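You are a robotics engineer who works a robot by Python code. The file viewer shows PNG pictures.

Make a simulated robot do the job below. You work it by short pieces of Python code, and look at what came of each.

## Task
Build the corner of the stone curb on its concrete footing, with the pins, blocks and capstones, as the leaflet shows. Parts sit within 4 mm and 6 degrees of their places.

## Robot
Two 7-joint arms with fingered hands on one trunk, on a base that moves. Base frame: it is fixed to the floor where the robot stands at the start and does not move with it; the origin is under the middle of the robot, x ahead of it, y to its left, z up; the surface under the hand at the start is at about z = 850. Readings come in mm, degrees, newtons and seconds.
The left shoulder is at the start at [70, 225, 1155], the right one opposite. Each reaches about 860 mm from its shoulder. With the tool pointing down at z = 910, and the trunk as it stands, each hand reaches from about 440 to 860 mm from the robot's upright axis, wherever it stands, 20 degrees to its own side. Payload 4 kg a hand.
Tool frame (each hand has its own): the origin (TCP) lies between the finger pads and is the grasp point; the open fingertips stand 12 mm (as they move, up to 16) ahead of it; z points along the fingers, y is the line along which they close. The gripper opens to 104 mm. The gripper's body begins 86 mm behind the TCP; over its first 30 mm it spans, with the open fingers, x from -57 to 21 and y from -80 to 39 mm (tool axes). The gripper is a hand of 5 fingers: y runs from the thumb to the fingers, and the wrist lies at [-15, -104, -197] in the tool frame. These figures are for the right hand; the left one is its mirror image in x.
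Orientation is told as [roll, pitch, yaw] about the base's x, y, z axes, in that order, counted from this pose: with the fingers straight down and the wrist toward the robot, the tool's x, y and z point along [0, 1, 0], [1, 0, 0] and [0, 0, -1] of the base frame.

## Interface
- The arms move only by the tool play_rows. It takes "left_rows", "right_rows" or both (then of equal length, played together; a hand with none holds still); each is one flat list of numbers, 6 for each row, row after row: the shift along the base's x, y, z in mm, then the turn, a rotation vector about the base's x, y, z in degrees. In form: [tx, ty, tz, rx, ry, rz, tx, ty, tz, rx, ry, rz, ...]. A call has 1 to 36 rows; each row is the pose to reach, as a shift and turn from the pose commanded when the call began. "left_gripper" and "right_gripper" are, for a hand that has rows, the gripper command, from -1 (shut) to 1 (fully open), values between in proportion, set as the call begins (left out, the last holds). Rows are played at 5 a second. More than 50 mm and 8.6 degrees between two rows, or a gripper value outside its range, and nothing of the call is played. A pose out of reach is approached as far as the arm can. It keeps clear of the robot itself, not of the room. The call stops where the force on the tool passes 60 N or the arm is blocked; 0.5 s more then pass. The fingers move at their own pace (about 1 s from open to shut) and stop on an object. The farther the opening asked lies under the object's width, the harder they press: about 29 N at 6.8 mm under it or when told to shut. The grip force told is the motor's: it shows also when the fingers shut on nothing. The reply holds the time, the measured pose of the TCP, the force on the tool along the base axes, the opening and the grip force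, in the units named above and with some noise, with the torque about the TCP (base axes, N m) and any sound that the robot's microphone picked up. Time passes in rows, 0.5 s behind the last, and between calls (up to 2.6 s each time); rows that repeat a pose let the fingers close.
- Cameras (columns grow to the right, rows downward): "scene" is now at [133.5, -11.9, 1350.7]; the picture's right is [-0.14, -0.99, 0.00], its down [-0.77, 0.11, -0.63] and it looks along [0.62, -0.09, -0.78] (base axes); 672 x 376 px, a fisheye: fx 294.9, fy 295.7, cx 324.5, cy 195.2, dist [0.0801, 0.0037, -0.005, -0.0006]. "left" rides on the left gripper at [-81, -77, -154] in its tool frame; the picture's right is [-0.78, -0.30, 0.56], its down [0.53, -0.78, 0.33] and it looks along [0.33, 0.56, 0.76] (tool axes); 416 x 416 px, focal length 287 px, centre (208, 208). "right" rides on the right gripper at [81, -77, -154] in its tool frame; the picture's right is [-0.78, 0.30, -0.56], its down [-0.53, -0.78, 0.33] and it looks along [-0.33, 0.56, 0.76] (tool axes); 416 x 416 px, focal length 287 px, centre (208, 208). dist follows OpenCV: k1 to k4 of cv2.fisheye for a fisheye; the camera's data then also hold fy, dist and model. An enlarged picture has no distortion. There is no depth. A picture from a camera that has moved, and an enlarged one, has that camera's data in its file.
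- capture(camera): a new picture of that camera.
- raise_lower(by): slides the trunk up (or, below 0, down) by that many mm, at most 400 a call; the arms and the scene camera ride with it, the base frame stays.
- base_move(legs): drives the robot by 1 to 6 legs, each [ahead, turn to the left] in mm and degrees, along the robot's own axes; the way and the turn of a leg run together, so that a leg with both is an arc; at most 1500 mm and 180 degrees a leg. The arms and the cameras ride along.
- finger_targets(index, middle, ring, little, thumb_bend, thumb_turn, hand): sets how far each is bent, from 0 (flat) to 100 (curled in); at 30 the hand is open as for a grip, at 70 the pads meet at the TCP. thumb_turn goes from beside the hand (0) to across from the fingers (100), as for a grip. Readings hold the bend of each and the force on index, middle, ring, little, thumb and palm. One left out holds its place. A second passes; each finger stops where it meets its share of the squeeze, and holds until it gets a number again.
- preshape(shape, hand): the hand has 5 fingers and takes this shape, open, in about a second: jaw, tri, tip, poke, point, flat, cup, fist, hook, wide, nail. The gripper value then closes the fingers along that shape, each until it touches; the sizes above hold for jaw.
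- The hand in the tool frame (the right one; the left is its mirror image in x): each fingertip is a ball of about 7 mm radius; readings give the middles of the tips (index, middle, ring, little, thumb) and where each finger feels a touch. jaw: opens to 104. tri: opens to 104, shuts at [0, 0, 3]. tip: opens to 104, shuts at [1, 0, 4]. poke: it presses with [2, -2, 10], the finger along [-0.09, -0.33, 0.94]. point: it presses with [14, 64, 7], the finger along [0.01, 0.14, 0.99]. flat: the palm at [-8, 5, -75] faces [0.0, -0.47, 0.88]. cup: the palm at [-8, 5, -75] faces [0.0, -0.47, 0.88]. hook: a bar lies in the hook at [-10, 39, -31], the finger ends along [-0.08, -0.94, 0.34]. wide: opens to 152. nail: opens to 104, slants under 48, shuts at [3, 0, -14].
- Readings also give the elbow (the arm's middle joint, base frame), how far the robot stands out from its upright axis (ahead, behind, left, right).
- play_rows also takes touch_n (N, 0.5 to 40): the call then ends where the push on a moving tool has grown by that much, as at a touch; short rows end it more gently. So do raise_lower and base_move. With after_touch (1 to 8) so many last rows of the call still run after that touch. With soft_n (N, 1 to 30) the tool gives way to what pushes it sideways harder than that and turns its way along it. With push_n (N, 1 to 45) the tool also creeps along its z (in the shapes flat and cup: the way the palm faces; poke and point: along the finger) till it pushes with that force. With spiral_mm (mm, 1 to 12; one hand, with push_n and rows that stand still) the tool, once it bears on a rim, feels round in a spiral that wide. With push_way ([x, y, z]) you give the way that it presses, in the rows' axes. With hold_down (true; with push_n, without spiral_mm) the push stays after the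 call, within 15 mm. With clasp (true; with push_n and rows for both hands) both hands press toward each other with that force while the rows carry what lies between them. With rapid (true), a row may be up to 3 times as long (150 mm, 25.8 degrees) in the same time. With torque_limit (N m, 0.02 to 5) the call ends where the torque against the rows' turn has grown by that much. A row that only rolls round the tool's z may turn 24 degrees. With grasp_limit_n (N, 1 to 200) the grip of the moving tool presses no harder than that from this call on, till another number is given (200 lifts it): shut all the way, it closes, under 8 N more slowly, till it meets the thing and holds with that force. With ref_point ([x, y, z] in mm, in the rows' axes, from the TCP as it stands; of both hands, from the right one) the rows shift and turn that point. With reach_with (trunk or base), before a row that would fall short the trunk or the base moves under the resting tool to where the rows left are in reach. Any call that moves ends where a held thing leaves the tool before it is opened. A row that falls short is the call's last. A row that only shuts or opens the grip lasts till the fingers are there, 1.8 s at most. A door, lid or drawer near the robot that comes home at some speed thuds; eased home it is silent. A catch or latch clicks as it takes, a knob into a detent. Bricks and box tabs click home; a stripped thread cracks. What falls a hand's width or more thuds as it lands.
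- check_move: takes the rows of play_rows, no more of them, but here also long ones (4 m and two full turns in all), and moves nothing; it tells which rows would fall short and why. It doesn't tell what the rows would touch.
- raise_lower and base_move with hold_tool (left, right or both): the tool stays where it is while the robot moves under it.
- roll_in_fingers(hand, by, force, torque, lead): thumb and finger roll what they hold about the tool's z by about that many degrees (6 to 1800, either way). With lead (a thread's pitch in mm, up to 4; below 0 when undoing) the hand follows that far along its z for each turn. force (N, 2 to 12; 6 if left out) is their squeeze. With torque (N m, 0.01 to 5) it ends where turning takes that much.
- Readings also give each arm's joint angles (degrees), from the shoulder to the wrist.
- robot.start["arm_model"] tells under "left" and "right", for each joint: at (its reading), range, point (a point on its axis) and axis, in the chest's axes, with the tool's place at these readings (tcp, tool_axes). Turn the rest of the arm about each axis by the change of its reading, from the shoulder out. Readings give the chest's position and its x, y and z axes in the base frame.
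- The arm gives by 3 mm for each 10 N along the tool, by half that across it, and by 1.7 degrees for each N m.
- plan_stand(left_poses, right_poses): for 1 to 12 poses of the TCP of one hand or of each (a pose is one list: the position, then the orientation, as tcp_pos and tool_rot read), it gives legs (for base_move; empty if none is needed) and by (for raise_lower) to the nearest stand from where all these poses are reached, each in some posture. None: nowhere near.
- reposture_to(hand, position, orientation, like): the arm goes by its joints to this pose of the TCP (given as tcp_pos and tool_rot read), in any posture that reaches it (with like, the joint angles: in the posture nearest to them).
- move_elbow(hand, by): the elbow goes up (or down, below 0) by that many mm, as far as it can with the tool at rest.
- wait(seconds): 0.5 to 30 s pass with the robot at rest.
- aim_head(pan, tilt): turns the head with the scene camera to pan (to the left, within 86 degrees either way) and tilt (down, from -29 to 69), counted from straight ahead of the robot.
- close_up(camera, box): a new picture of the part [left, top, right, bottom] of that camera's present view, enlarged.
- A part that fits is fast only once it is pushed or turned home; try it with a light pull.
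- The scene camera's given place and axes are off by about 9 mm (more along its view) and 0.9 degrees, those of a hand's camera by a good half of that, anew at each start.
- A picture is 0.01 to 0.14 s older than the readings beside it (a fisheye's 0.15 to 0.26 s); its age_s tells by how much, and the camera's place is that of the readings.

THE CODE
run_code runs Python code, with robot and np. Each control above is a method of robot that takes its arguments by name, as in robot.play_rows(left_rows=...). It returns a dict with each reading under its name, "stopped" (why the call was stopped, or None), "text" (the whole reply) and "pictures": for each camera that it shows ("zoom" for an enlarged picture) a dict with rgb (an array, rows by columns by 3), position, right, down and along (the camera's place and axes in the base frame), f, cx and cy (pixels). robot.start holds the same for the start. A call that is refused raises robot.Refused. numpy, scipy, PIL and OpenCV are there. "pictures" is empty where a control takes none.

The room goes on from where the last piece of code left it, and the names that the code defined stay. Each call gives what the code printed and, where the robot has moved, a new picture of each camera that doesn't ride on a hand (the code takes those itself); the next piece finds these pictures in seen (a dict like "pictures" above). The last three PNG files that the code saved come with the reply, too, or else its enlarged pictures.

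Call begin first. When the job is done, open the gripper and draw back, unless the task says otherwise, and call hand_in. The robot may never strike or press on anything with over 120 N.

Request:
begin()

```text
The code runs in /workdir/runs/start0.
time: 0.0
left_tcp_pos: [612.6, 164.6, 1093.7]
left_tool_rot: [0.0, 0.0, -0.1]
left_wrist_force: [-0.4, -0.3, 0.3]
left_wrist_torque: [0.03, -0.04, -0.03]
left_gripper_width: 103.5
left_grasp_force: 0.1
left_shape: jaw
left_bend: [30.0, 30.0, 30.0, 30.0, 30.0, 97.0]
left_finger forces: [0.1, 0.1, 0.0, 0.0, 0.1, 0.0]
left_fingertips: [[-5.4, 58.4, 2.8], [10.9, 59.1, 3.8], [28.3, 60.1, 0.4], [42.2, 57.1, -19.3], [0.0, -59.2, 1.8]]
left_joint angles: [66.2, 15.5, -24.2, 95.2, 27.1, -115.1, 27.5]
left_elbow: [370.9, 304.1, 1041.4]
right_tcp_pos: [487.8, -242.3, 1135.5]
right_tool_rot: [0.1, -0.1, 0.0]
right_wrist_force: [-0.5, -0.1, 0.9]
right_wrist_torque: [0.05, 0.01, 0.03]
right_gripper_width: 103.4
right_grasp_force: 0.1
right_shape: jaw
right_bend: [30.0, 30.0, 30.0, 30.0, 30.0, 97.0]
right_finger forces: [0.1, 0.0, 0.0, 0.1, 0.0, 0.1]
right_fingertips: [[6.1, 57.7, 2.7], [-11.5, 58.6, 3.7], [-28.4, 58.7, -0.3], [-42.3, 57.2, -18.2], [-0.3, -58.9, 2.3]]
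right_joint angles: [75.7, 47.3, -34.0, 118.4, 65.8, -115.2, 49.1]
right_elbow: [297.6, -462.8, 1112.0]
trunk travel left (down, up): [-650.0, 290.0]
robot x, y, heading: [-0.8, -3.8, -0.0]
stands out: [689.0, 270.0, 376.0, 540.0]
chest position: [-0.4, -1.0, 1154.6]
chest axes: [[1.0, 0.0, -0.0002], [0.0, 1.0, 0.0001], [0.0002, -0.0001, 1.0]]
head pan, tilt: [-8.1, 51.1]
at 0 s; pictures: scene
```

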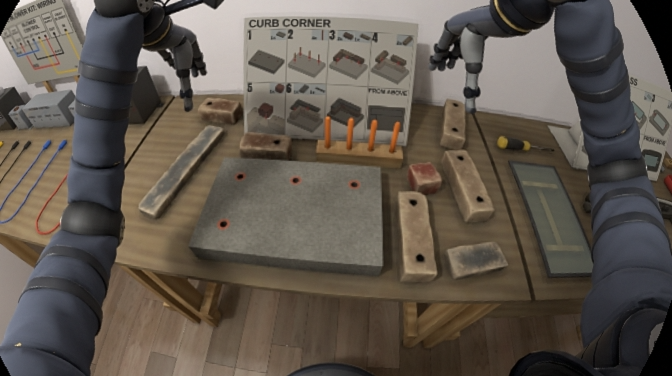

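```python
from PIL import Image
import cv2
def save(p, name):
    Image.fromarray(p['rgb']).save(name)
r = robot.close_up(camera='scene', box=[240,10,424,145])
print(r['text'])
p=r['pictures']['zoom']; print({k:v for k,v in p.items() if k!='rgb'}, p['rgb'].shape)
save(p,'a.png')
r = robot.close_up(camera='scene', box=[130,85,350,290])
save(r['pictures']['zoom'],'b.png')
r = robot.close_up(camera='scene', box=[305,85,525,290])
save(r['pictures']['zoom'],'c.png')
print(robot.start.keys())
print(robot.start['arm_model'])
```

```text
3.19 times; it has an f, cx and cy of its own
{'position': array([ 133.5,  -11.9, 1350.7]), 'right': array([-0.141, -0.99 ,  0.   ]), 'down': array([-0.7701,  0.1097, -0.6284]), 'along': array([ 0.6221, -0.0886, -0.7779]), 'f': 941.2, 'cx': 306.8, 'cy': 755.1, 'age_s': 0.223} (672, 672, 3)
dict_keys(['stopped', 'text', 'time', 'left_tcp_pos', 'left_tool_rot', 'left_wrist_force', 'left_wrist_torque', 'left_gripper_width', 'left_grasp_force', 'left_shape', 'left_bend', 'left_finger forces', 'left_fingertips', 'left_joint angles', 'left_elbow', 'right_tcp_pos', 'right_tool_rot', 'right_wrist_force', 'right_wrist_torque', 'right_gripper_width', 'right_grasp_force', 'right_shape', 'right_bend', 'right_finger forces', 'right_fingertips', 'right_joint angles', 'right_elbow', 'trunk travel left (down, up)', 'robot x, y, heading', 'stands out', 'chest position', 'chest axes', 'head pan, tilt', 'pictures', 'arm_model'])
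{'left': {'at': [66.19, 15.45, -24.23, 95.22, 27.08, -115.11, 27.51], 'range': [[-66.0, 170.0], [-23.0, 147.0], [-147.0, 147.0], [2.0, 144.0], [-164.0, 164.0], [-115.0, 115.0], [-172.0, 172.0]], 'point': [[69.8, 155.1, 0.1], [69.8, 225.1, 0.1], [157.1, 251.4, -38.4], [370.1, 305.1, -112.5], [426.8, 268.2, -37.2], [508.2, 180.0, 136.1], [541.3, 180.0, 92.2]], 'axis': [[0.0, -1.0, 0.0001], [0.4036, 0.0001, 0.9149], [-0.8819, -0.2664, 0.389], [0.0566, -0.879, -0.4735], [-0.3859, 0.4182, -0.8223], [-0.3688, -0.887, -0.278], [-0.602, 0.0, 0.7985]], 'slides': [False, False, False, False, False, False, False], 'tcp': [612.7, 165.0, -61.1], 'tool_axes': [[-0.0001, 1.0, -0.0001], [1.0, 0.0001, 0.0002], [0.0002, -0.0001, -1.0]]}, 'right': {'at': [75.65, 47.31, -34.03, 118.45, 65.76, -115.17, 49.08], 'range': [[-66.0, 170.0], [-23.0, 147.0], [-147.0, 147.0], [2.0, 144.0], [-164.0, 164.0], [-115.0, 115.0], [-172.0, 172.0]], 'point': [[69.8, -154.9, 0.1], [69.8, -224.9, 0.1], [134.8, -297.7, -16.5], [298.6, -459.9, -41.3], [337.5, -401.4, 31.5], [383.5, -257.2, 178.3], [416.6, -257.2, 134.4]], 'axis': [[0.0, -1.0, 0.0001], [-0.2476, -0.0001, -0.9689], [0.6569, -0.735, -0.1678], [-0.4516, -0.5619, 0.6931], [0.2179, 0.6838, 0.6964], [0.6035, -0.6552, 0.4546], [0.6016, -0.0001, -0.7988]], 'slides': [False, False, False, False, False, False, False], 'tcp': [487.9, -242.2, -18.9], 'tool_axes': [[0.0002, 1.0, 0.0], [1.0, -0.0002, -0.0003], [-0.0003, 0.0, -1.0]]}}
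at 0 s; pictures: a.png, b.png, c.png
```

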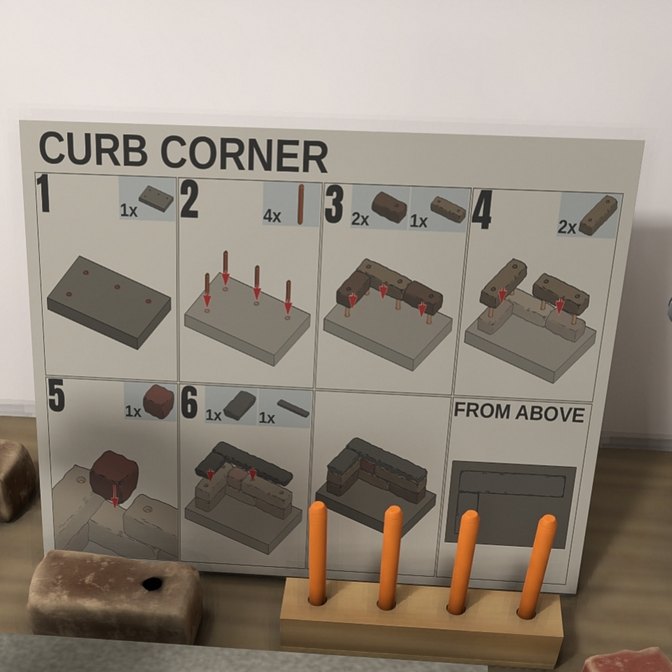

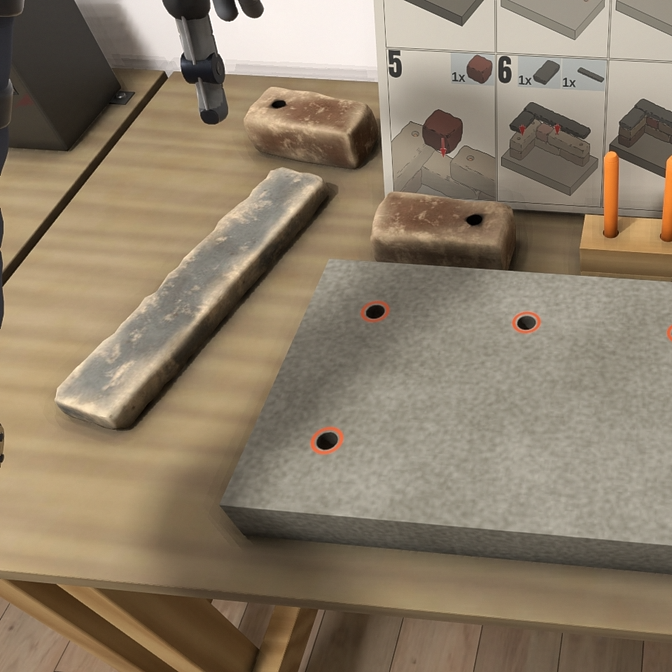

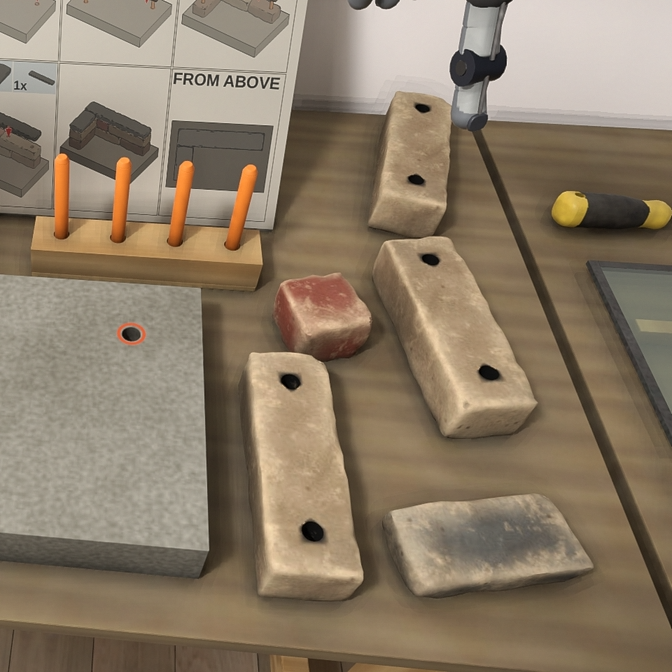

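```python
def zoom(box,name,cam='scene'):
    r = robot.close_up(camera=cam, box=box)
    p=r['pictures']['zoom']; save(p,name); return p
zoom([326,28,372,84],'a.png')
zoom([365,28,415,88],'b.png')
zoom([245,80,335,140],'c.png')
```

```text
at 0 s; pictures: a.png, b.png, c.png
```

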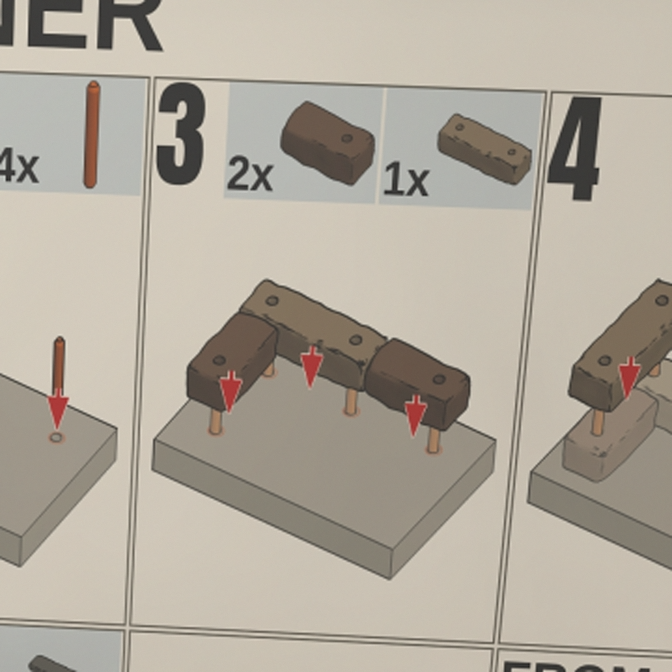

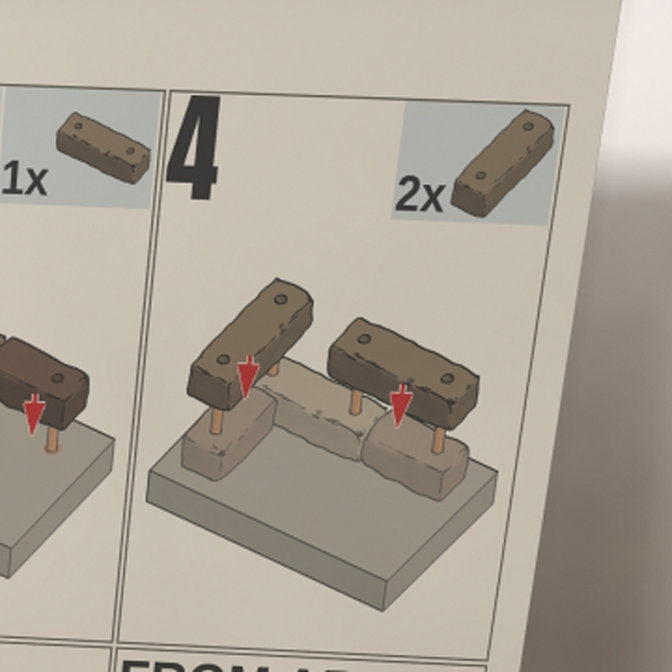

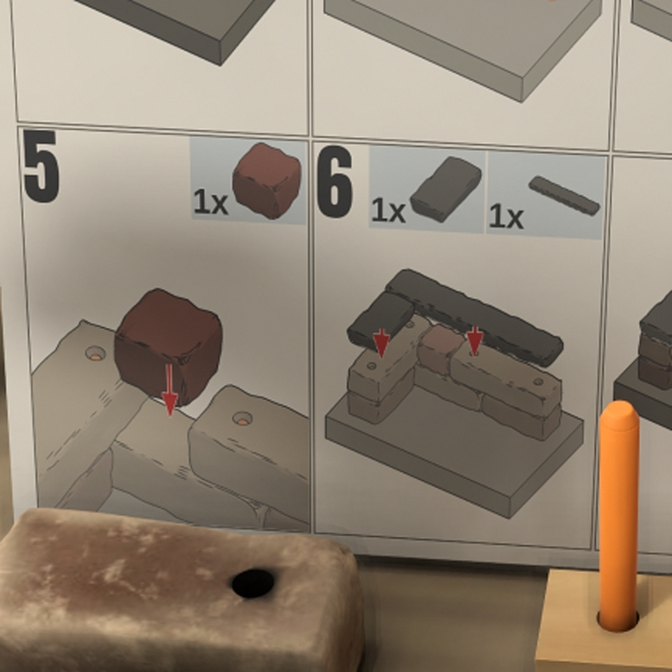

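```python
zoom([325,82,410,140],'a.png')
zoom([245,25,330,85],'b.png')
zoom([185,140,395,290],'c.png')
```

```text
at 0 s; pictures: a.png, b.png, c.png
```

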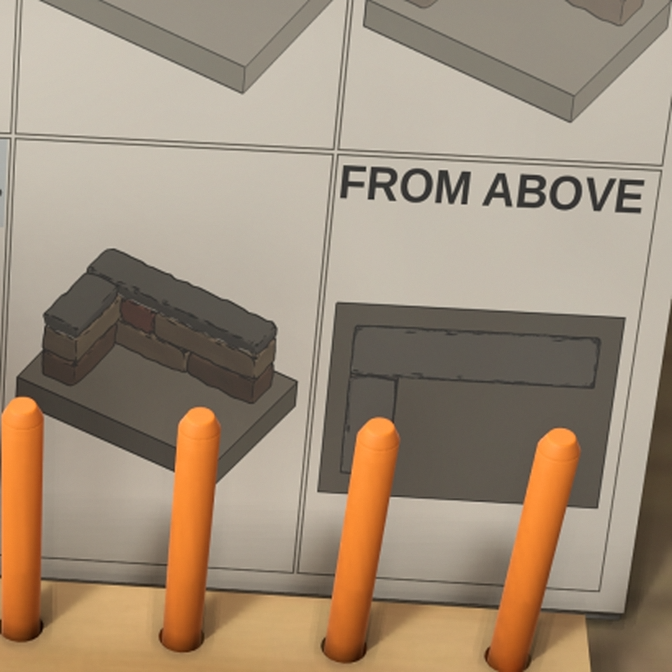

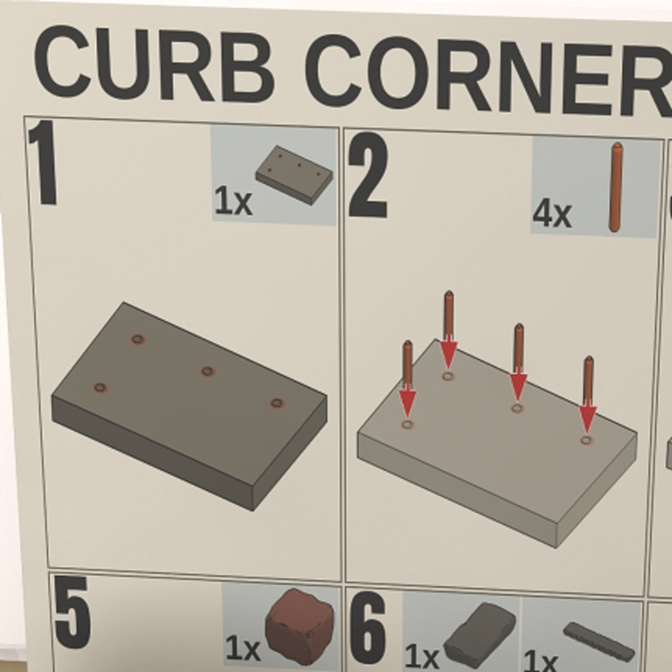

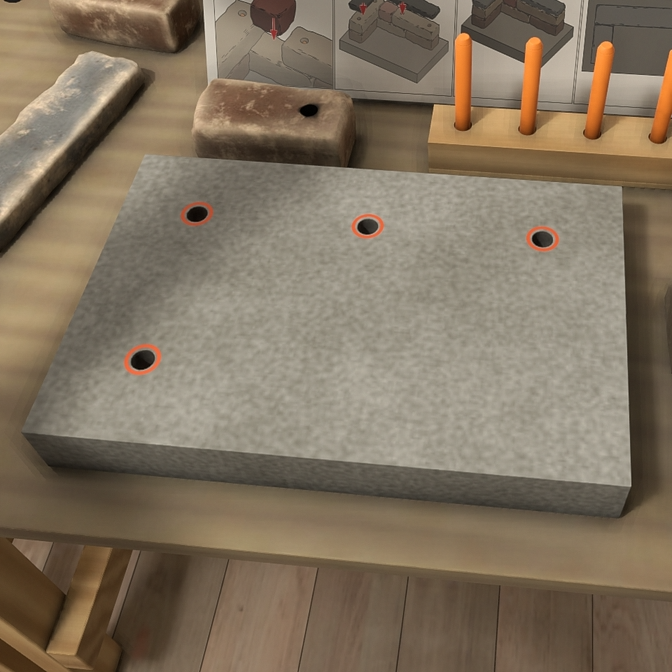

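```python
from scipy.spatial.transform import Rotation as Rot
np.set_printoptions(precision=2, suppress=True, linewidth=160)
def ray(p,u,v):
    if 'dist' in p and p.get('dist') is not None and np.any(p['dist']):
        K=np.array([[p['f'],0,p['cx']],[0,p.get('fy',p['f']),p['cy']],[0,0,1.]])
        if 'fish' in str(p.get('model')):
            x,y=cv2.fisheye.undistortPoints(np.array([[[u,v]]],float),K,np.array(p['dist'],float))[0,0]
        else:
            x,y=cv2.undistortPoints(np.array([[[u,v]]],float),K,np.array(p['dist'],float))[0,0]
    else:
        x=(u-p['cx'])/p['f']; y=(v-p['cy'])/p['f']
    d=x*np.array(p['right'])+y*np.array(p['down'])+np.array(p['along'])
    return np.array(p['position'],float), d/np.linalg.norm(d)
def onz(p,u,v,z):
    o,d=ray(p,u,v); return o+d*(z-o[2])/d[2]
def proj(p,X):
    X=np.atleast_2d(X)-np.array(p['position'])
    c=np.stack([X@p['right'],X@p['down'],X@p['along']],1)
    if 'dist' in p and np.any(p['dist']):
        K=np.array([[p['f'],0,p['cx']],[0,p.get('fy',p['f']),p['cy']],[0,0,1.]])
        return cv2.fisheye.distortPoints((c[:,:2]/c[:,2:])[None],K,np.array(p['dist'],float))[0]
    return np.stack([p['f']*c[:,0]/c[:,2]+p['cx'],p['f']*c[:,1]/c[:,2]+p['cy']],1)
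def tri(obs):
    A=np.zeros((3,3));b=np.zeros(3)
    rs=[ray(*o) for o in obs]
    for o,d in rs:
        M=np.eye(3)-np.outer(d,d);A+=M;b+=M@o
    X=np.linalg.solve(A,b)
    return X,[float(np.linalg.norm(np.cross(X-o,d))) for o,d in rs]
pc=zoom([185,140,395,290],'c.png')
print({k:v for k,v in robot.start['pictures']['scene'].items() if k!='rgb'})
for z in (880,885,890):
  print(z)
  for n,(u,v) in dict(A=(197,213),B=(367,226),C=(542,239),D=(143,359),c1=(145,155),c2=(622,186),c3=(631,487),c4=(22,432)).items():
    print(n,onz(pc,u,v,z))
print(onz(pc,621,517,850),onz(pc,49,466,850))
r=robot.capture(camera='left');L0=r['pictures']['left'];save(L0,'a.png')
r=robot.capture(camera='right');R0=r['pictures']['right'];save(R0,'b.png')
print({k:v for k,v in L0.items() if k!='rgb'})
print({k:v for k,v in R0.items() if k!='rgb'})
```

```text
{'position': array([ 133.5,  -11.9, 1350.7]), 'right': array([-0.14, -0.99,  0.  ]), 'down': array([-0.77,  0.11, -0.63]), 'along': array([ 0.62, -0.09, -0.78]), 'f': 294.9, 'cx': 324.5, 'cy': 195.2, 'fy': 295.7, 'dist': array([ 0.08,  0.  , -0.01, -0.  ]), 'model': 'fisheye', 'age_s': 0.223}
880
A [588.83 111.28 880.  ]
B [558.75 -10.09 880.  ]
C [ 528.92 -131.98  880.  ]
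D [465.55 140.24 880.  ]
c1 [656.06 153.39 880.  ]
c2 [ 571.86 -201.8   880.  ]
c3 [ 336.82 -144.12  880.  ]
c4 [422.66 207.98 880.  ]
885
A [583.99 109.97 885.  ]
B [554.24 -10.11 885.  ]
C [ 524.72 -130.7   885.  ]
D [462.02 138.62 885.  ]
c1 [650.51 151.64 885.  ]
c2 [ 567.21 -199.79  885.  ]
c3 [ 334.66 -142.72  885.  ]
c4 [419.59 205.65 885.  ]
890
A [579.16 108.66 890.  ]
B [549.72 -10.13 890.  ]
C [ 520.52 -129.43  890.  ]
D [458.49 137.   890.  ]
c1 [644.96 149.88 890.  ]
c2 [ 562.55 -197.77  890.  ]
c3 [ 332.5  -141.31  890.  ]
c4 [416.52 203.31 890.  ]
[ 331.96 -141.51  850.  ] [414.32 201.51 850.  ]
{'position': array([ 536.8,   83.3, 1248.7]), 'right': array([-0.3 , -0.78, -0.56]), 'down': array([-0.78,  0.53, -0.33]), 'along': array([ 0.56,  0.34, -0.76]), 'f': 286.6, 'cx': 208.0, 'cy': 208.0, 'age_s': 0.046}
{'position': array([ 411.4, -160.5, 1290.5]), 'right': array([ 0.3 , -0.77,  0.56]), 'down': array([-0.78, -0.54, -0.33]), 'along': array([ 0.56, -0.33, -0.76]), 'f': 286.6, 'cx': 208.0, 'cy': 208.0, 'age_s': 0.028}
at 0 s; pictures: c.png, a.png, b.png
```

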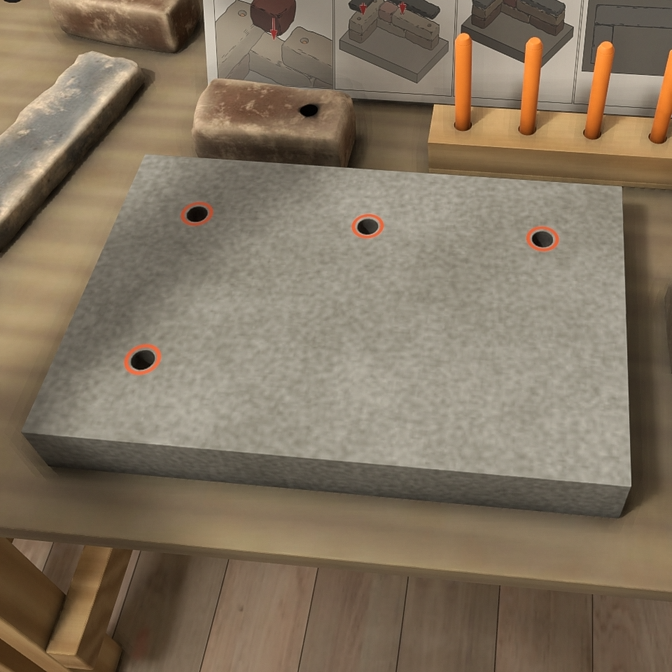

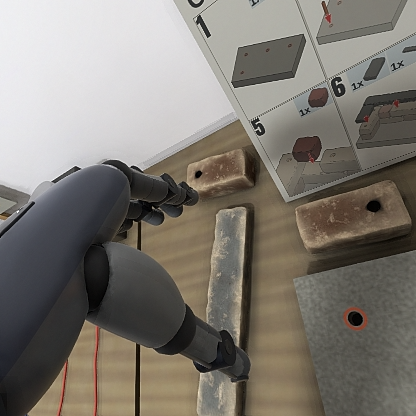

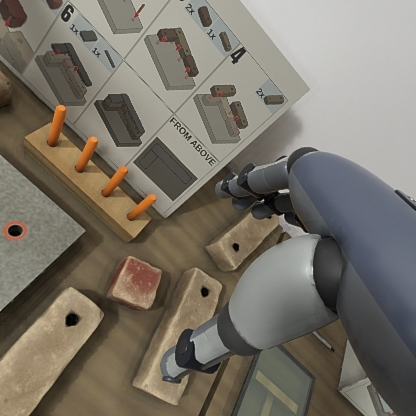

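```python
R00=np.array([[0,1,0],[1,0,0],[0,0,-1.]])
def Rof(rpy): return Rot.from_euler('xyz',rpy,degrees=True).as_matrix()@R00
def rpyof(R): return Rot.from_matrix(R@R00.T).as_euler('xyz',degrees=True)
S=dict(robot.start)
def upd(r):
    global S
    S.update({k:v for k,v in r.items()})
    return r
def pose(h): return np.array(S[h+'_tcp_pos'],float), Rof(S[h+'_tool_rot'])
def stat(h):
    print(h,'t',S['time'],'pos',S[h+'_tcp_pos'],'rot',S[h+'_tool_rot'],'F',S[h+'_wrist_force'],'T',S[h+'_wrist_torque'],'w',S[h+'_gripper_width'],'g',S[h+'_grasp_force'],'ff',S[h+'_finger forces'],'stop',S['stopped'])
def mkrows(h,pos=None,rpy=None,step=30,astep=6,hold=1,R=None):
    p0,Rc=pose(h)
    d=np.zeros(3) if pos is None else np.array(pos,float)-p0
    Rt=R if R is not None else (Rc if rpy is None else Rof(rpy))
    rv=Rot.from_matrix(Rt@Rc.T).as_rotvec(degrees=True)
    n=int(max(1,np.ceil(np.linalg.norm(d)/step),np.ceil(np.linalg.norm(rv)/astep)))
    rows=[np.r_[d*(i+1)/n,rv*(i+1)/n] for i in range(n)]
    rows+= [rows[-1]]*hold
    return rows
def flat(rows): return [float(x) for r in rows for x in r]
def go(h,pos=None,rpy=None,step=30,astep=6,hold=1,grip=None,quiet=False,R=None,**kw):
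    rows=mkrows(h,pos,rpy,step,astep,hold,R)
    assert len(rows)<=36,len(rows)
    a={h+'_rows':flat(rows)}
    if grip is not None: a[h+'_gripper']=grip
    r=upd(robot.play_rows(**a,**kw))
    if not quiet or r['stopped']: stat(h)
    return r
def chk(h,pos,rpy):
    rows=mkrows(h,pos,rpy,60,15,0)
    r=robot.check_move(**{h+'_rows':flat(rows)})
    return r['text']
S0=robot.start['pictures']['scene']
pa=zoom([240,10,424,145],'a.png')
print('leaflet bottom', onz(pa,578,597,850), onz(pa,283,580,850))
pb=zoom([130,85,350,290],'b.png'); pcc=zoom([305,85,525,290],'c.png')
print('leaflet bottom R',onz(pcc,274,230,850), 'L', onz(pb,385,197,850))
print('leaflet top R',tri([(pa,645,141),(R0,311,88)]))
print('hole A',tri([(pc,197,213),(L0,355,318)]))
print('hole C',tri([(pc,542,239),(R0,15,231)]))
for (u,v),(u2,v2) in zip([(317,503),(394,507),(470,512),(548,516)],[(62,106),(94,138),(124,168),(155,196)]):
    print('pin top',tri([(pa,u,v),(R0,u2,v2)]))
print('brown1 hole',tri([(pb,474,219),(L0,373,206)]))
print('brown2 hole',tri([(pb,278,103),(L0,198,174)]))
print('long holes',tri([(pcc,290,381),(R0,72,319)]),tri([(pcc,430,259),(R0,204,292)]),tri([(pcc,415,179),(R0,235,246)]))
```

```text
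leaflet bottom [ 662.86 -304.04  850.  ] [715.97 -75.51 850.  ]
leaflet bottom R [ 665.52 -304.42  850.  ] L [772.97 115.63 850.  ]
leaflet top R (array([ 704.05, -280.68, 1160.24]), [6.303199126604753, 6.303199126604491])
hole A (array([569.76, 116.02, 899.15]), [9.663306002496194, 9.663306002496249])
hole C (array([ 502.61, -118.71,  915.97]), [5.402054826873464, 5.40205482687348])
pin top (array([624.4 , -84.44, 993.66]), [5.2479544530575915, 5.247954453057445])
pin top (array([ 612.67, -130.54,  994.17]), [5.626111563961674, 5.6261115639617])
pin top (array([ 602.9 , -176.19,  992.26]), [5.912913892207107, 5.912913892206947])
pin top (array([ 598.41, -225.68,  986.36]), [5.910030223711553, 5.91003022371166])
brown1 hole (array([667.41,  35.25, 896.53]), [10.624826895694214, 10.62482689569424])
brown2 hole (array([841.23, 213.24, 922.42]), [8.239129632282873, 8.239129632282829])
long holes (array([ 446.06, -223.38,  910.08]), [5.979745754327362, 5.979745754327183]) (array([ 552.64, -380.15,  907.41]), [6.661443256607929, 6.661443256607845]) (array([ 652.94, -411.19,  908.93]), [7.73747950266874, 7.737479502668858])
at 0 s; pictures: a.png, b.png, c.png
```

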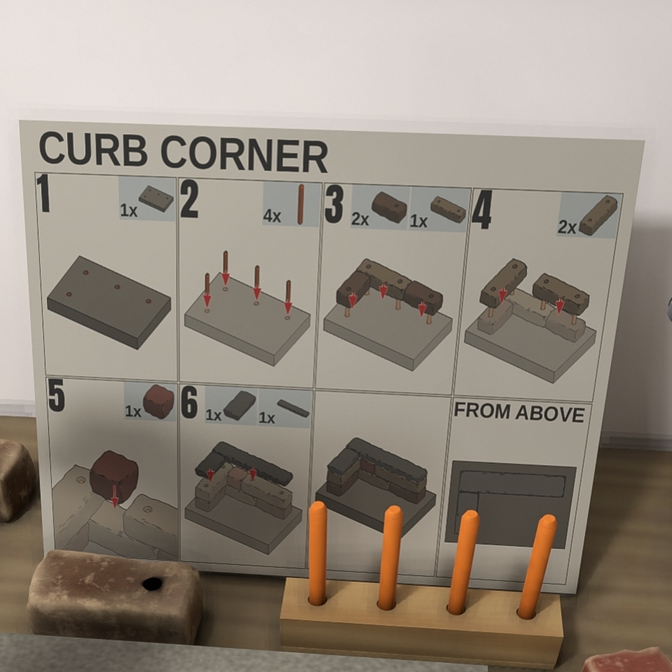

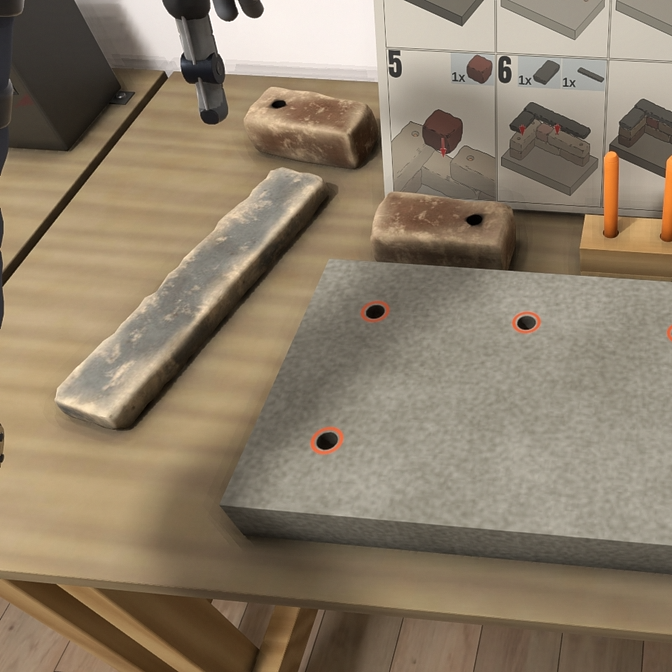

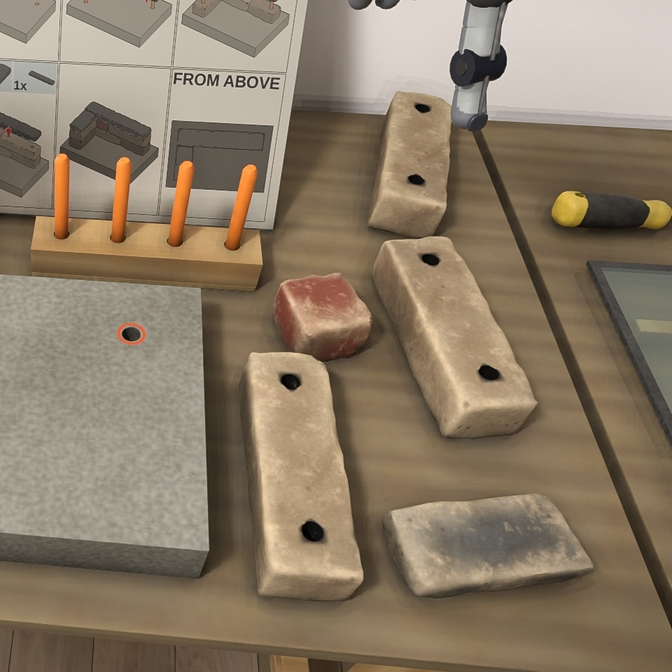

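```python
for pos,rpy in [([450,-50,1050],[0,0,0]),([430,20,1030],[0,0,30]),([480,-100,1030],[0,0,60]),([520,-50,1030],[0,0,90]),([480,-30,1030],[0,0,-30]),([450,-60,1050],[15,15,20]),([450,-60,1050],[0,-20,20])]:
    print(pos,rpy,chk('right',pos,rpy))
```

```text
[450, -50, 1050] [0, 0, 0] every row is in reach
right fingertips at the last pose, as now bent (base frame): [[508.0, -44.0, 1047.0], [509.0, -61.0, 1046.0], [509.0, -78.0, 1050.0], [507.0, -93.0, 1069.0], [391.0, -50.0, 1049.0]]
[430, 20, 1030] [0, 0, 30] every row is in reach
right fingertips at the last pose, as now bent (base frame): [[478.0, 54.0, 1027.0], [487.0, 40.0, 1026.0], [495.0, 25.0, 1030.0], [501.0, 11.0, 1049.0], [379.0, -9.0, 1029.0]]
[480, -100, 1030] [0, 0, 60] every row is in reach
right fingertips at the last pose, as now bent (base frame): [[504.0, -47.0, 1027.0], [519.0, -54.0, 1026.0], [534.0, -63.0, 1030.0], [546.0, -72.0, 1049.0], [451.0, -151.0, 1029.0]]
[520, -50, 1030] [0, 0, 90] every row is in reach
right fingertips at the last pose, as now bent (base frame): [[514.0, 8.0, 1027.0], [531.0, 9.0, 1026.0], [548.0, 9.0, 1030.0], [563.0, 7.0, 1049.0], [520.0, -109.0, 1029.0]]
[480, -30, 1030] [0, 0, -30] every row is in reach
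right fingertips at the last pose, as now bent (base frame): [[534.0, -54.0, 1027.0], [526.0, -69.0, 1026.0], [517.0, -84.0, 1030.0], [508.0, -96.0, 1049.0], [429.0, 0.0, 1029.0]]
[450, -60, 1050] [15, 15, 20] every row is in reach
right fingertips at the last pose, as now bent (base frame): [[500.0, -35.0, 1034.0], [505.0, -50.0, 1029.0], [511.0, -67.0, 1028.0], [520.0, -84.0, 1043.0], [396.0, -79.0, 1064.0]]
[450, -60, 1050] [0, -20, 20] every row is in reach
right fingertips at the last pose, as now bent (base frame): [[500.0, -35.0, 1067.0], [507.0, -51.0, 1067.0], [512.0, -67.0, 1070.0], [509.0, -84.0, 1088.0], [399.0, -79.0, 1028.0]]
at 0 s; pictures: scene
```

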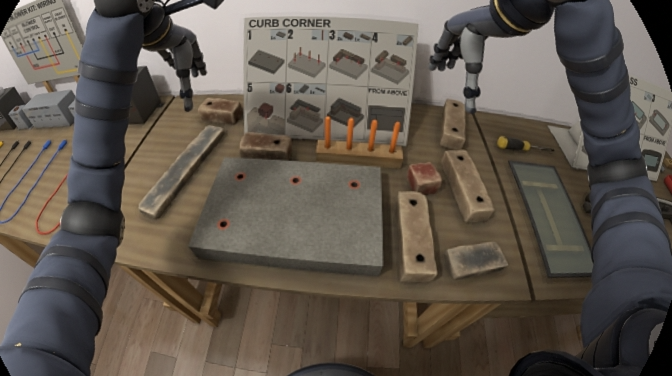

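```python
r=go('left',[560,330,1100],[0,0,0])
print(r['text'])
r=go('right',[450,-50,1050],[0,0,20],hold=2)
def cap(h,name=None):
    r=robot.capture(camera=h); p=r['pictures'][h]
    if name: save(p,name)
    return p
p=cap('right','a.png')
r=robot.close_up(camera='right',box=[0,0,416,416]); print(r['text'], r.keys()); z=r['pictures']['zoom']; save(z,'b.png'); print(z['rgb'].shape,{k:v for k,v in z.items() if k!='rgb'})
```

```text
left t 1.9 pos [560.4, 329.8, 1099.1] rot [0.0, 0.0, -0.1] F [-0.7, -0.7, 0.1] T [0.01, 0.02, 0.02] w 103.5 g 0.1 ff [0.0, 0.0, 0.0, 0.0, 0.1, 0.0] stop None
time: 1.9
left_tcp_pos: [560.4, 329.8, 1099.1]
left_tool_rot: [0.0, 0.0, -0.1]
left_wrist_force: [-0.7, -0.7, 0.1]
left_wrist_torque: [0.01, 0.02, 0.02]
left_gripper_width: 103.5
left_grasp_force: 0.1
left_shape: jaw
left_bend: [30.0, 30.0, 30.0, 30.0, 30.0, 97.0]
left_finger forces: [0.0, 0.0, 0.0, 0.0, 0.1, 0.0]
left_fingertips: [[-5.4, 58.4, 2.8], [10.9, 59.1, 3.8], [28.3, 60.1, 0.4], [42.2, 57.1, -19.3], [0.0, -59.2, 1.8]]
left_joint angles: [65.9, 51.8, -28.9, 103.5, 58.9, -102.4, 29.0]
left_elbow: [272.5, 476.9, 1085.7]
right_tcp_pos: [488.2, -242.8, 1135.0]
right_tool_rot: [0.1, 0.0, 0.0]
right_wrist_force: [-0.1, -0.4, 0.1]
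right_wrist_torque: [0.03, 0.0, 0.03]
right_gripper_width: 103.4
right_grasp_force: 0.1
right_shape: jaw
right_bend: [30.0, 30.0, 30.0, 30.0, 30.0, 97.0]
right_finger forces: [0.0, 0.0, 0.0, 0.0, 0.0, 0.0]
right_fingertips: [[6.1, 57.7, 2.7], [-11.5, 58.6, 3.7], [-28.4, 58.7, -0.3], [-42.3, 57.2, -18.2], [-0.3, -58.9, 2.3]]
right_joint angles: [75.3, 47.4, -34.1, 118.6, 65.6, -114.9, 49.1]
right_elbow: [299.3, -459.7, 1114.6]
left joints allow a turn about the tool's z of: [110.0, -140.0]
trunk travel left (down, up): [-650.0, 290.0]
robot x, y, heading: [-0.8, -3.8, -0.0]
stands out: [637.0, 270.0, 558.0, 541.0]
chest position: [0.6, -0.7, 1158.2]
chest axes: [[1.0, 0.0, -0.0003], [0.0, 1.0, 0.0004], [0.0003, -0.0004, 1.0]]
head pan, tilt: [-8.1, 51.1]
right t 4.4 pos [450.4, -49.5, 1050.2] rot [0.1, 0.0, 20.0] F [-0.2, 0.6, -0.9] T [-0.01, 0.02, 0.03] w 103.4 g 0.1 ff [0.0, 0.0, 0.0, 0.0, 0.0, 0.1] stop None
1.00 times; it has an f, cx and cy of its own dict_keys(['stopped', 'text', '1.00 times; it has an f, cx and cy of its own', 'pictures'])
(416, 416, 3) {'position': array([ 349.4,    2.8, 1204. ]), 'right': array([ 0.54, -0.63,  0.56]), 'down': array([-0.55, -0.77, -0.33]), 'along': array([ 0.64, -0.13, -0.76]), 'f': 286.6, 'cx': 208.0, 'cy': 208.0, 'age_s': 0.049}
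at 4 s; pictures: scene, a.png, b.png
```

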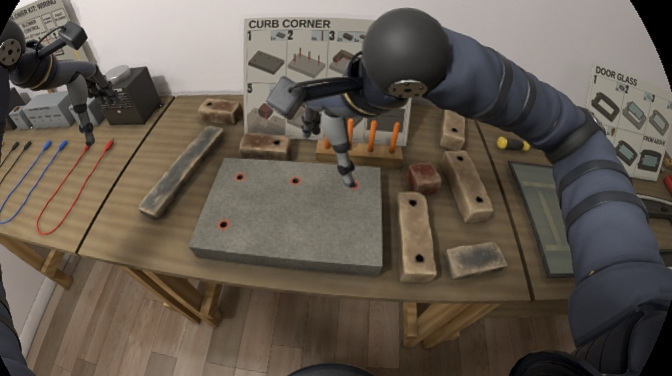

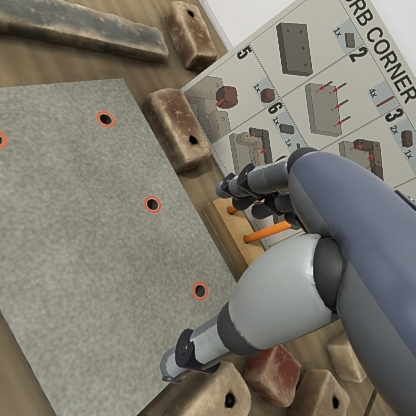

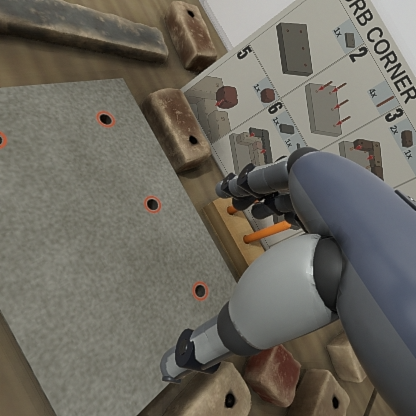

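```python
from scipy.optimize import least_squares
LM=dict(A=np.array([579,109,890.]),B=np.array([550,-10,890.]),C=np.array([520,-129,890.]),D=np.array([458,137,890.]))
CAL={c:np.zeros(6) for c in ('left','right','scene')}
def corr(p,cam,cal=None):
    c=CAL[cam] if cal is None else cal
    Rc=np.stack([p['right'],p['down'],p['along']],1)
    U,_,Vt=np.linalg.svd(Rc); Rc=U@Vt
    q=dict(p); q['position']=np.array(p['position'])+Rc@c[:3]
    R2=Rc@Rot.from_rotvec(c[3:],degrees=True).as_matrix()
    q['right'],q['down'],q['along']=R2.T
    q['raw']=p; q['cam']=cam
    return q
def zraw(cam,box): return robot.close_up(camera=cam,box=[float(b) for b in box])['pictures']['zoom']
def ringmask(rgb):
    a=rgb.astype(float); r,g,b=a[...,0],a[...,1],a[...,2]
    return ((r-g)/(r+1)>0.33)&((r-b)/(r+1)>0.45)&(r>90)
OBS=[]
def ring_obs(cam,names='ABCD',half=35,keep=True):
    p=cap(cam); q=corr(p,cam); H,W=p['rgb'].shape[:2]; out=[]
    for n in names:
        if (LM[n]-q['position'])@q['along']<50: continue
        u,v=proj(q,LM[n])[0]
        if not(8<u<W-8 and 8<v<H-8): continue
        uu=np.clip(u,half,W-half); vv=np.clip(v,half,H-half)
        z=zraw(cam,[uu-half,vv-half,uu+half,vv+half]); zq=corr(z,cam)
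        m=ringmask(z['rgb']).astype(np.uint8)
        m=cv2.morphologyEx(m,cv2.MORPH_CLOSE,np.ones((3,3),np.uint8))
        cs,hi=cv2.findContours(m,cv2.RETR_CCOMP,cv2.CHAIN_APPROX_NONE)
        best=None
        for i,c in enumerate(cs):
            if hi[0][i][3]!=-1 or hi[0][i][2]==-1 or len(c)<60: continue
            P=np.array([onz(zq,x+.5,y+.5,LM[n][2]) for x,y in c[:,0,:]])[:,:2]
            Am=np.c_[2*P,np.ones(len(P))]; s=np.linalg.lstsq(Am,(P**2).sum(1),rcond=None)[0]
            rad=np.sqrt(s[2]+s[:2]@s[:2]); e=np.std(np.linalg.norm(P-s[:2],axis=1))
            if 8<rad<16 and e<0.45 and np.linalg.norm(s[:2]-LM[n][:2])<35: best=(s[:2],rad,e)
        if best is None: print(n,'no ring'); continue
        X=np.r_[best[0],LM[n][2]]; uv=proj(zq,X)[0]
        o=dict(cam=cam,n=n,p={k:v for k,v in z.items() if k!='rgb'},uv=uv)
        if keep: OBS.append(o)
        out.append((n,X)); print(n,X,'r %.2f e %.2f'%best[1:])
    return out
ring_obs('right')
for pos,rpy in [([430,20,1030],[0,0,30]),([480,-100,1030],[0,0,60]),([520,-80,1030],[0,0,90])]:
    go('right',pos,rpy,hold=3); ring_obs('right')
```

```text
A [573.49 125.93 890.  ] r 11.36 e 0.06
B [544.71   4.64 890.  ] r 11.33 e 0.07
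C [ 515.97 -116.47  890.  ] r 11.35 e 0.07
D no ring
right t 5.6 pos [429.3, 19.7, 1030.3] rot [-0.1, 0.1, 30.0] F [-0.5, -1.2, 0.5] T [0.04, 0.02, 0.01] w 103.4 g 0.0 ff [0.0, 0.1, 0.0, 0.0, 0.0, 0.1] stop None
A [576.28 124.76 890.  ] r 11.44 e 0.07
B [547.39   2.56 890.  ] r 11.41 e 0.07
C no ring
D [453.82 153.22 890.  ] r 11.45 e 0.06
right t 7.7 pos [480.8, -100.1, 1030.5] rot [-0.1, 0.0, 59.7] F [0.4, 0.6, 0.3] T [0.02, -0.01, -0.02] w 103.7 g 0.1 ff [0.1, 0.0, 0.0, 0.1, 0.0, 0.1] stop None
A [573.49 129.29 890.  ] r 11.37 e 0.08
B [544.55   7.32 890.  ] r 11.35 e 0.07
C [ 515.76 -114.14  890.  ] r 11.37 e 0.05
D [451.73 157.59 890.  ] r 11.39 e 0.07
right t 9.5 pos [520.6, -78.6, 1030.5] rot [0.2, -0.2, 90.4] F [0.3, 0.0, 0.1] T [-0.02, 0.0, -0.03] w 103.7 g 0.0 ff [0.0, 0.0, 0.0, 0.0, 0.0, 0.0] stop None
A no ring
B [543.4    8.27 890.  ] r 11.36 e 0.07
C [ 514.58 -113.38  890.  ] r 11.38 e 0.05
D [450.55 159.29 890.  ] r 11.41 e 0.08
at 10 s; pictures: scene, 050_zoom.png, 051_zoom.png, 052_zoom.png
```

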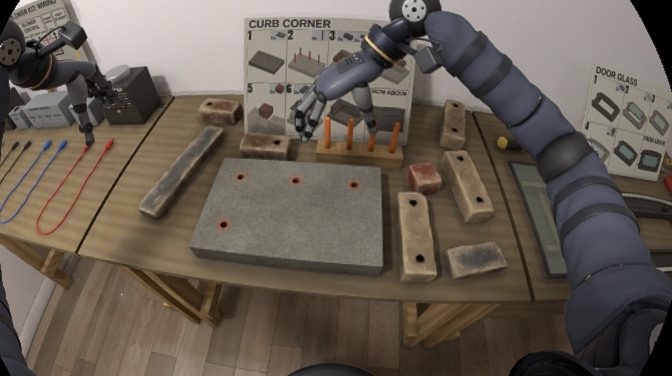

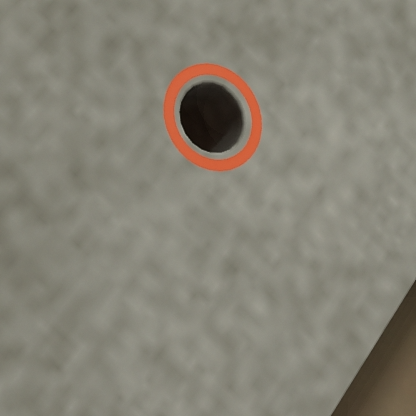

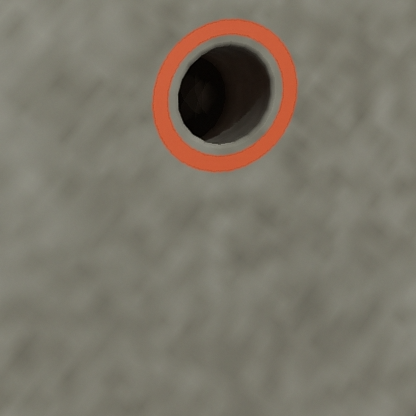

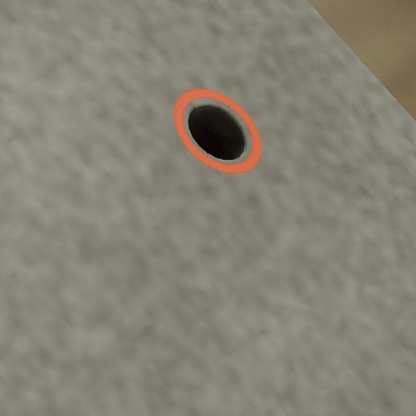

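```python
LM=dict(A=np.array([574,126,890.]),B=np.array([545,5,890.]),C=np.array([516,-116,890.]),D=np.array([452,155,890.]))
for pos,rpy in [([500,-60,960],[0,0,75]),([480,-40,980],[-20,10,50]),([470,0,960],[0,20,20]),([450,70,1000],[0,15,-25]),([460,60,1080],[-15,25,0]),([460,-80,1100],[10,15,40]),([470,-80,1000],[20,-10,40]),([450,-30,950],[0,0,10])]:
    t=chk('right',pos,rpy)
    if not t.startswith('every'): print(pos,rpy,t); continue
    go('right',pos,rpy,hold=3); ring_obs('right')
p=cap('right','a.png')
```

```text
right t 10.8 pos [498.3, -60.3, 959.1] rot [-0.2, 0.1, 74.9] F [-0.7, -0.4, 0.4] T [0.01, 0.0, 0.0] w 103.7 g 0.1 ff [0.0, 0.0, 0.0, 0.1, 0.1, 0.0] stop None
A [575.66 132.71 890.  ] r 11.61 e 0.09
B [546.15   8.4  890.  ] r 11.56 e 0.06
C no ring
D [451.74 161.52 890.  ] r 11.63 e 0.08
right t 12.7 pos [480.8, -41.3, 980.0] rot [-20.0, 10.1, 49.8] F [-0.4, 0.7, 0.2] T [-0.02, 0.04, 0.0] w 103.7 g 0.1 ff [0.0, 0.0, 0.0, 0.0, 0.1, 0.1] stop None
A [577.24 127.86 890.  ] r 11.57 e 0.07
B [547.78   4.19 890.  ] r 11.53 e 0.06
C [ 518.52 -118.82  890.  ] r 11.54 e 0.06
right t 14.8 pos [469.6, 0.5, 958.6] rot [0.0, 20.1, 20.2] F [0.6, -0.2, 0.4] T [0.0, 0.0, 0.0] w 103.7 g 0.0 ff [0.1, 0.0, 0.1, 0.0, 0.0, 0.0] stop None
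A [575.5  124.59 890.  ] r 11.57 e 0.05
B no ring
C no ring
D [452.2  153.56 890.  ] r 11.57 e 0.04
right t 17.1 pos [450.2, 70.8, 1000.8] rot [0.0, 14.7, -25.1] F [-0.5, 0.4, -0.3] T [-0.01, 0.01, 0.05] w 103.7 g 0.1 ff [0.0, 0.0, 0.0, 0.1, 0.0, 0.0] stop None
A [573.87 120.61 890.  ] r 11.43 e 0.05
B no ring
C no ring
D [451.91 149.08 890.  ] r 11.41 e 0.04
right t 19.0 pos [460.7, 58.8, 1079.6] rot [-14.9, 25.3, 0.1] F [-0.1, -0.7, 0.6] T [0.0, 0.02, -0.02] w 103.7 g 0.0 ff [0.0, 0.0, 0.0, 0.0, 0.0, 0.0] stop None
A [574.8  122.78 890.  ] r 11.34 e 0.06
B [546.29   2.   890.  ] r 11.27 e 0.08
C [ 517.95 -118.39  890.  ] r 11.24 e 0.09
D [453.69 151.14 890.  ] r 11.33 e 0.05
right t 21.3 pos [458.4, -80.7, 1101.7] rot [10.0, 14.8, 39.6] F [-0.7, -0.4, -1.1] T [0.03, -0.03, 0.01] w 103.7 g 0.1 ff [0.0, 0.0, 0.0, 0.0, 0.0, 0.0] stop None
A [574.01 128.66 890.  ] r 11.32 e 0.08
B [545.01   7.51 890.  ] r 11.26 e 0.07
C [ 516.17 -113.14  890.  ] r 11.28 e 0.07
D [452.9  157.02 890.  ] r 11.33 e 0.06
right t 23.0 pos [470.3, -78.5, 999.3] rot [19.6, -10.2, 40.5] F [-0.2, -0.2, 0.6] T [0.03, 0.0, -0.01] w 103.7 g 0.2 ff [0.1, 0.1, 0.1, 0.0, 0.0, 0.0] stop None
A [575.2  129.34 890.  ] r 11.44 e 0.09
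B [545.44   6.89 890.  ] r 11.41 e 0.07
C no ring
D [452.93 157.62 890.  ] r 11.43 e 0.08
right t 25.3 pos [450.1, -31.1, 950.8] rot [0.0, 0.3, 9.8] F [-0.8, 0.7, 0.5] T [0.0, 0.04, -0.05] w 103.7 g 0.1 ff [0.0, 0.0, 0.1, 0.0, 0.1, 0.1] stop None
A [577.03 125.93 890.  ] r 11.62 e 0.06
B [547.53   2.39 890.  ] r 11.57 e 0.06
C no ring
at 25 s; pictures: scene, a.png
```

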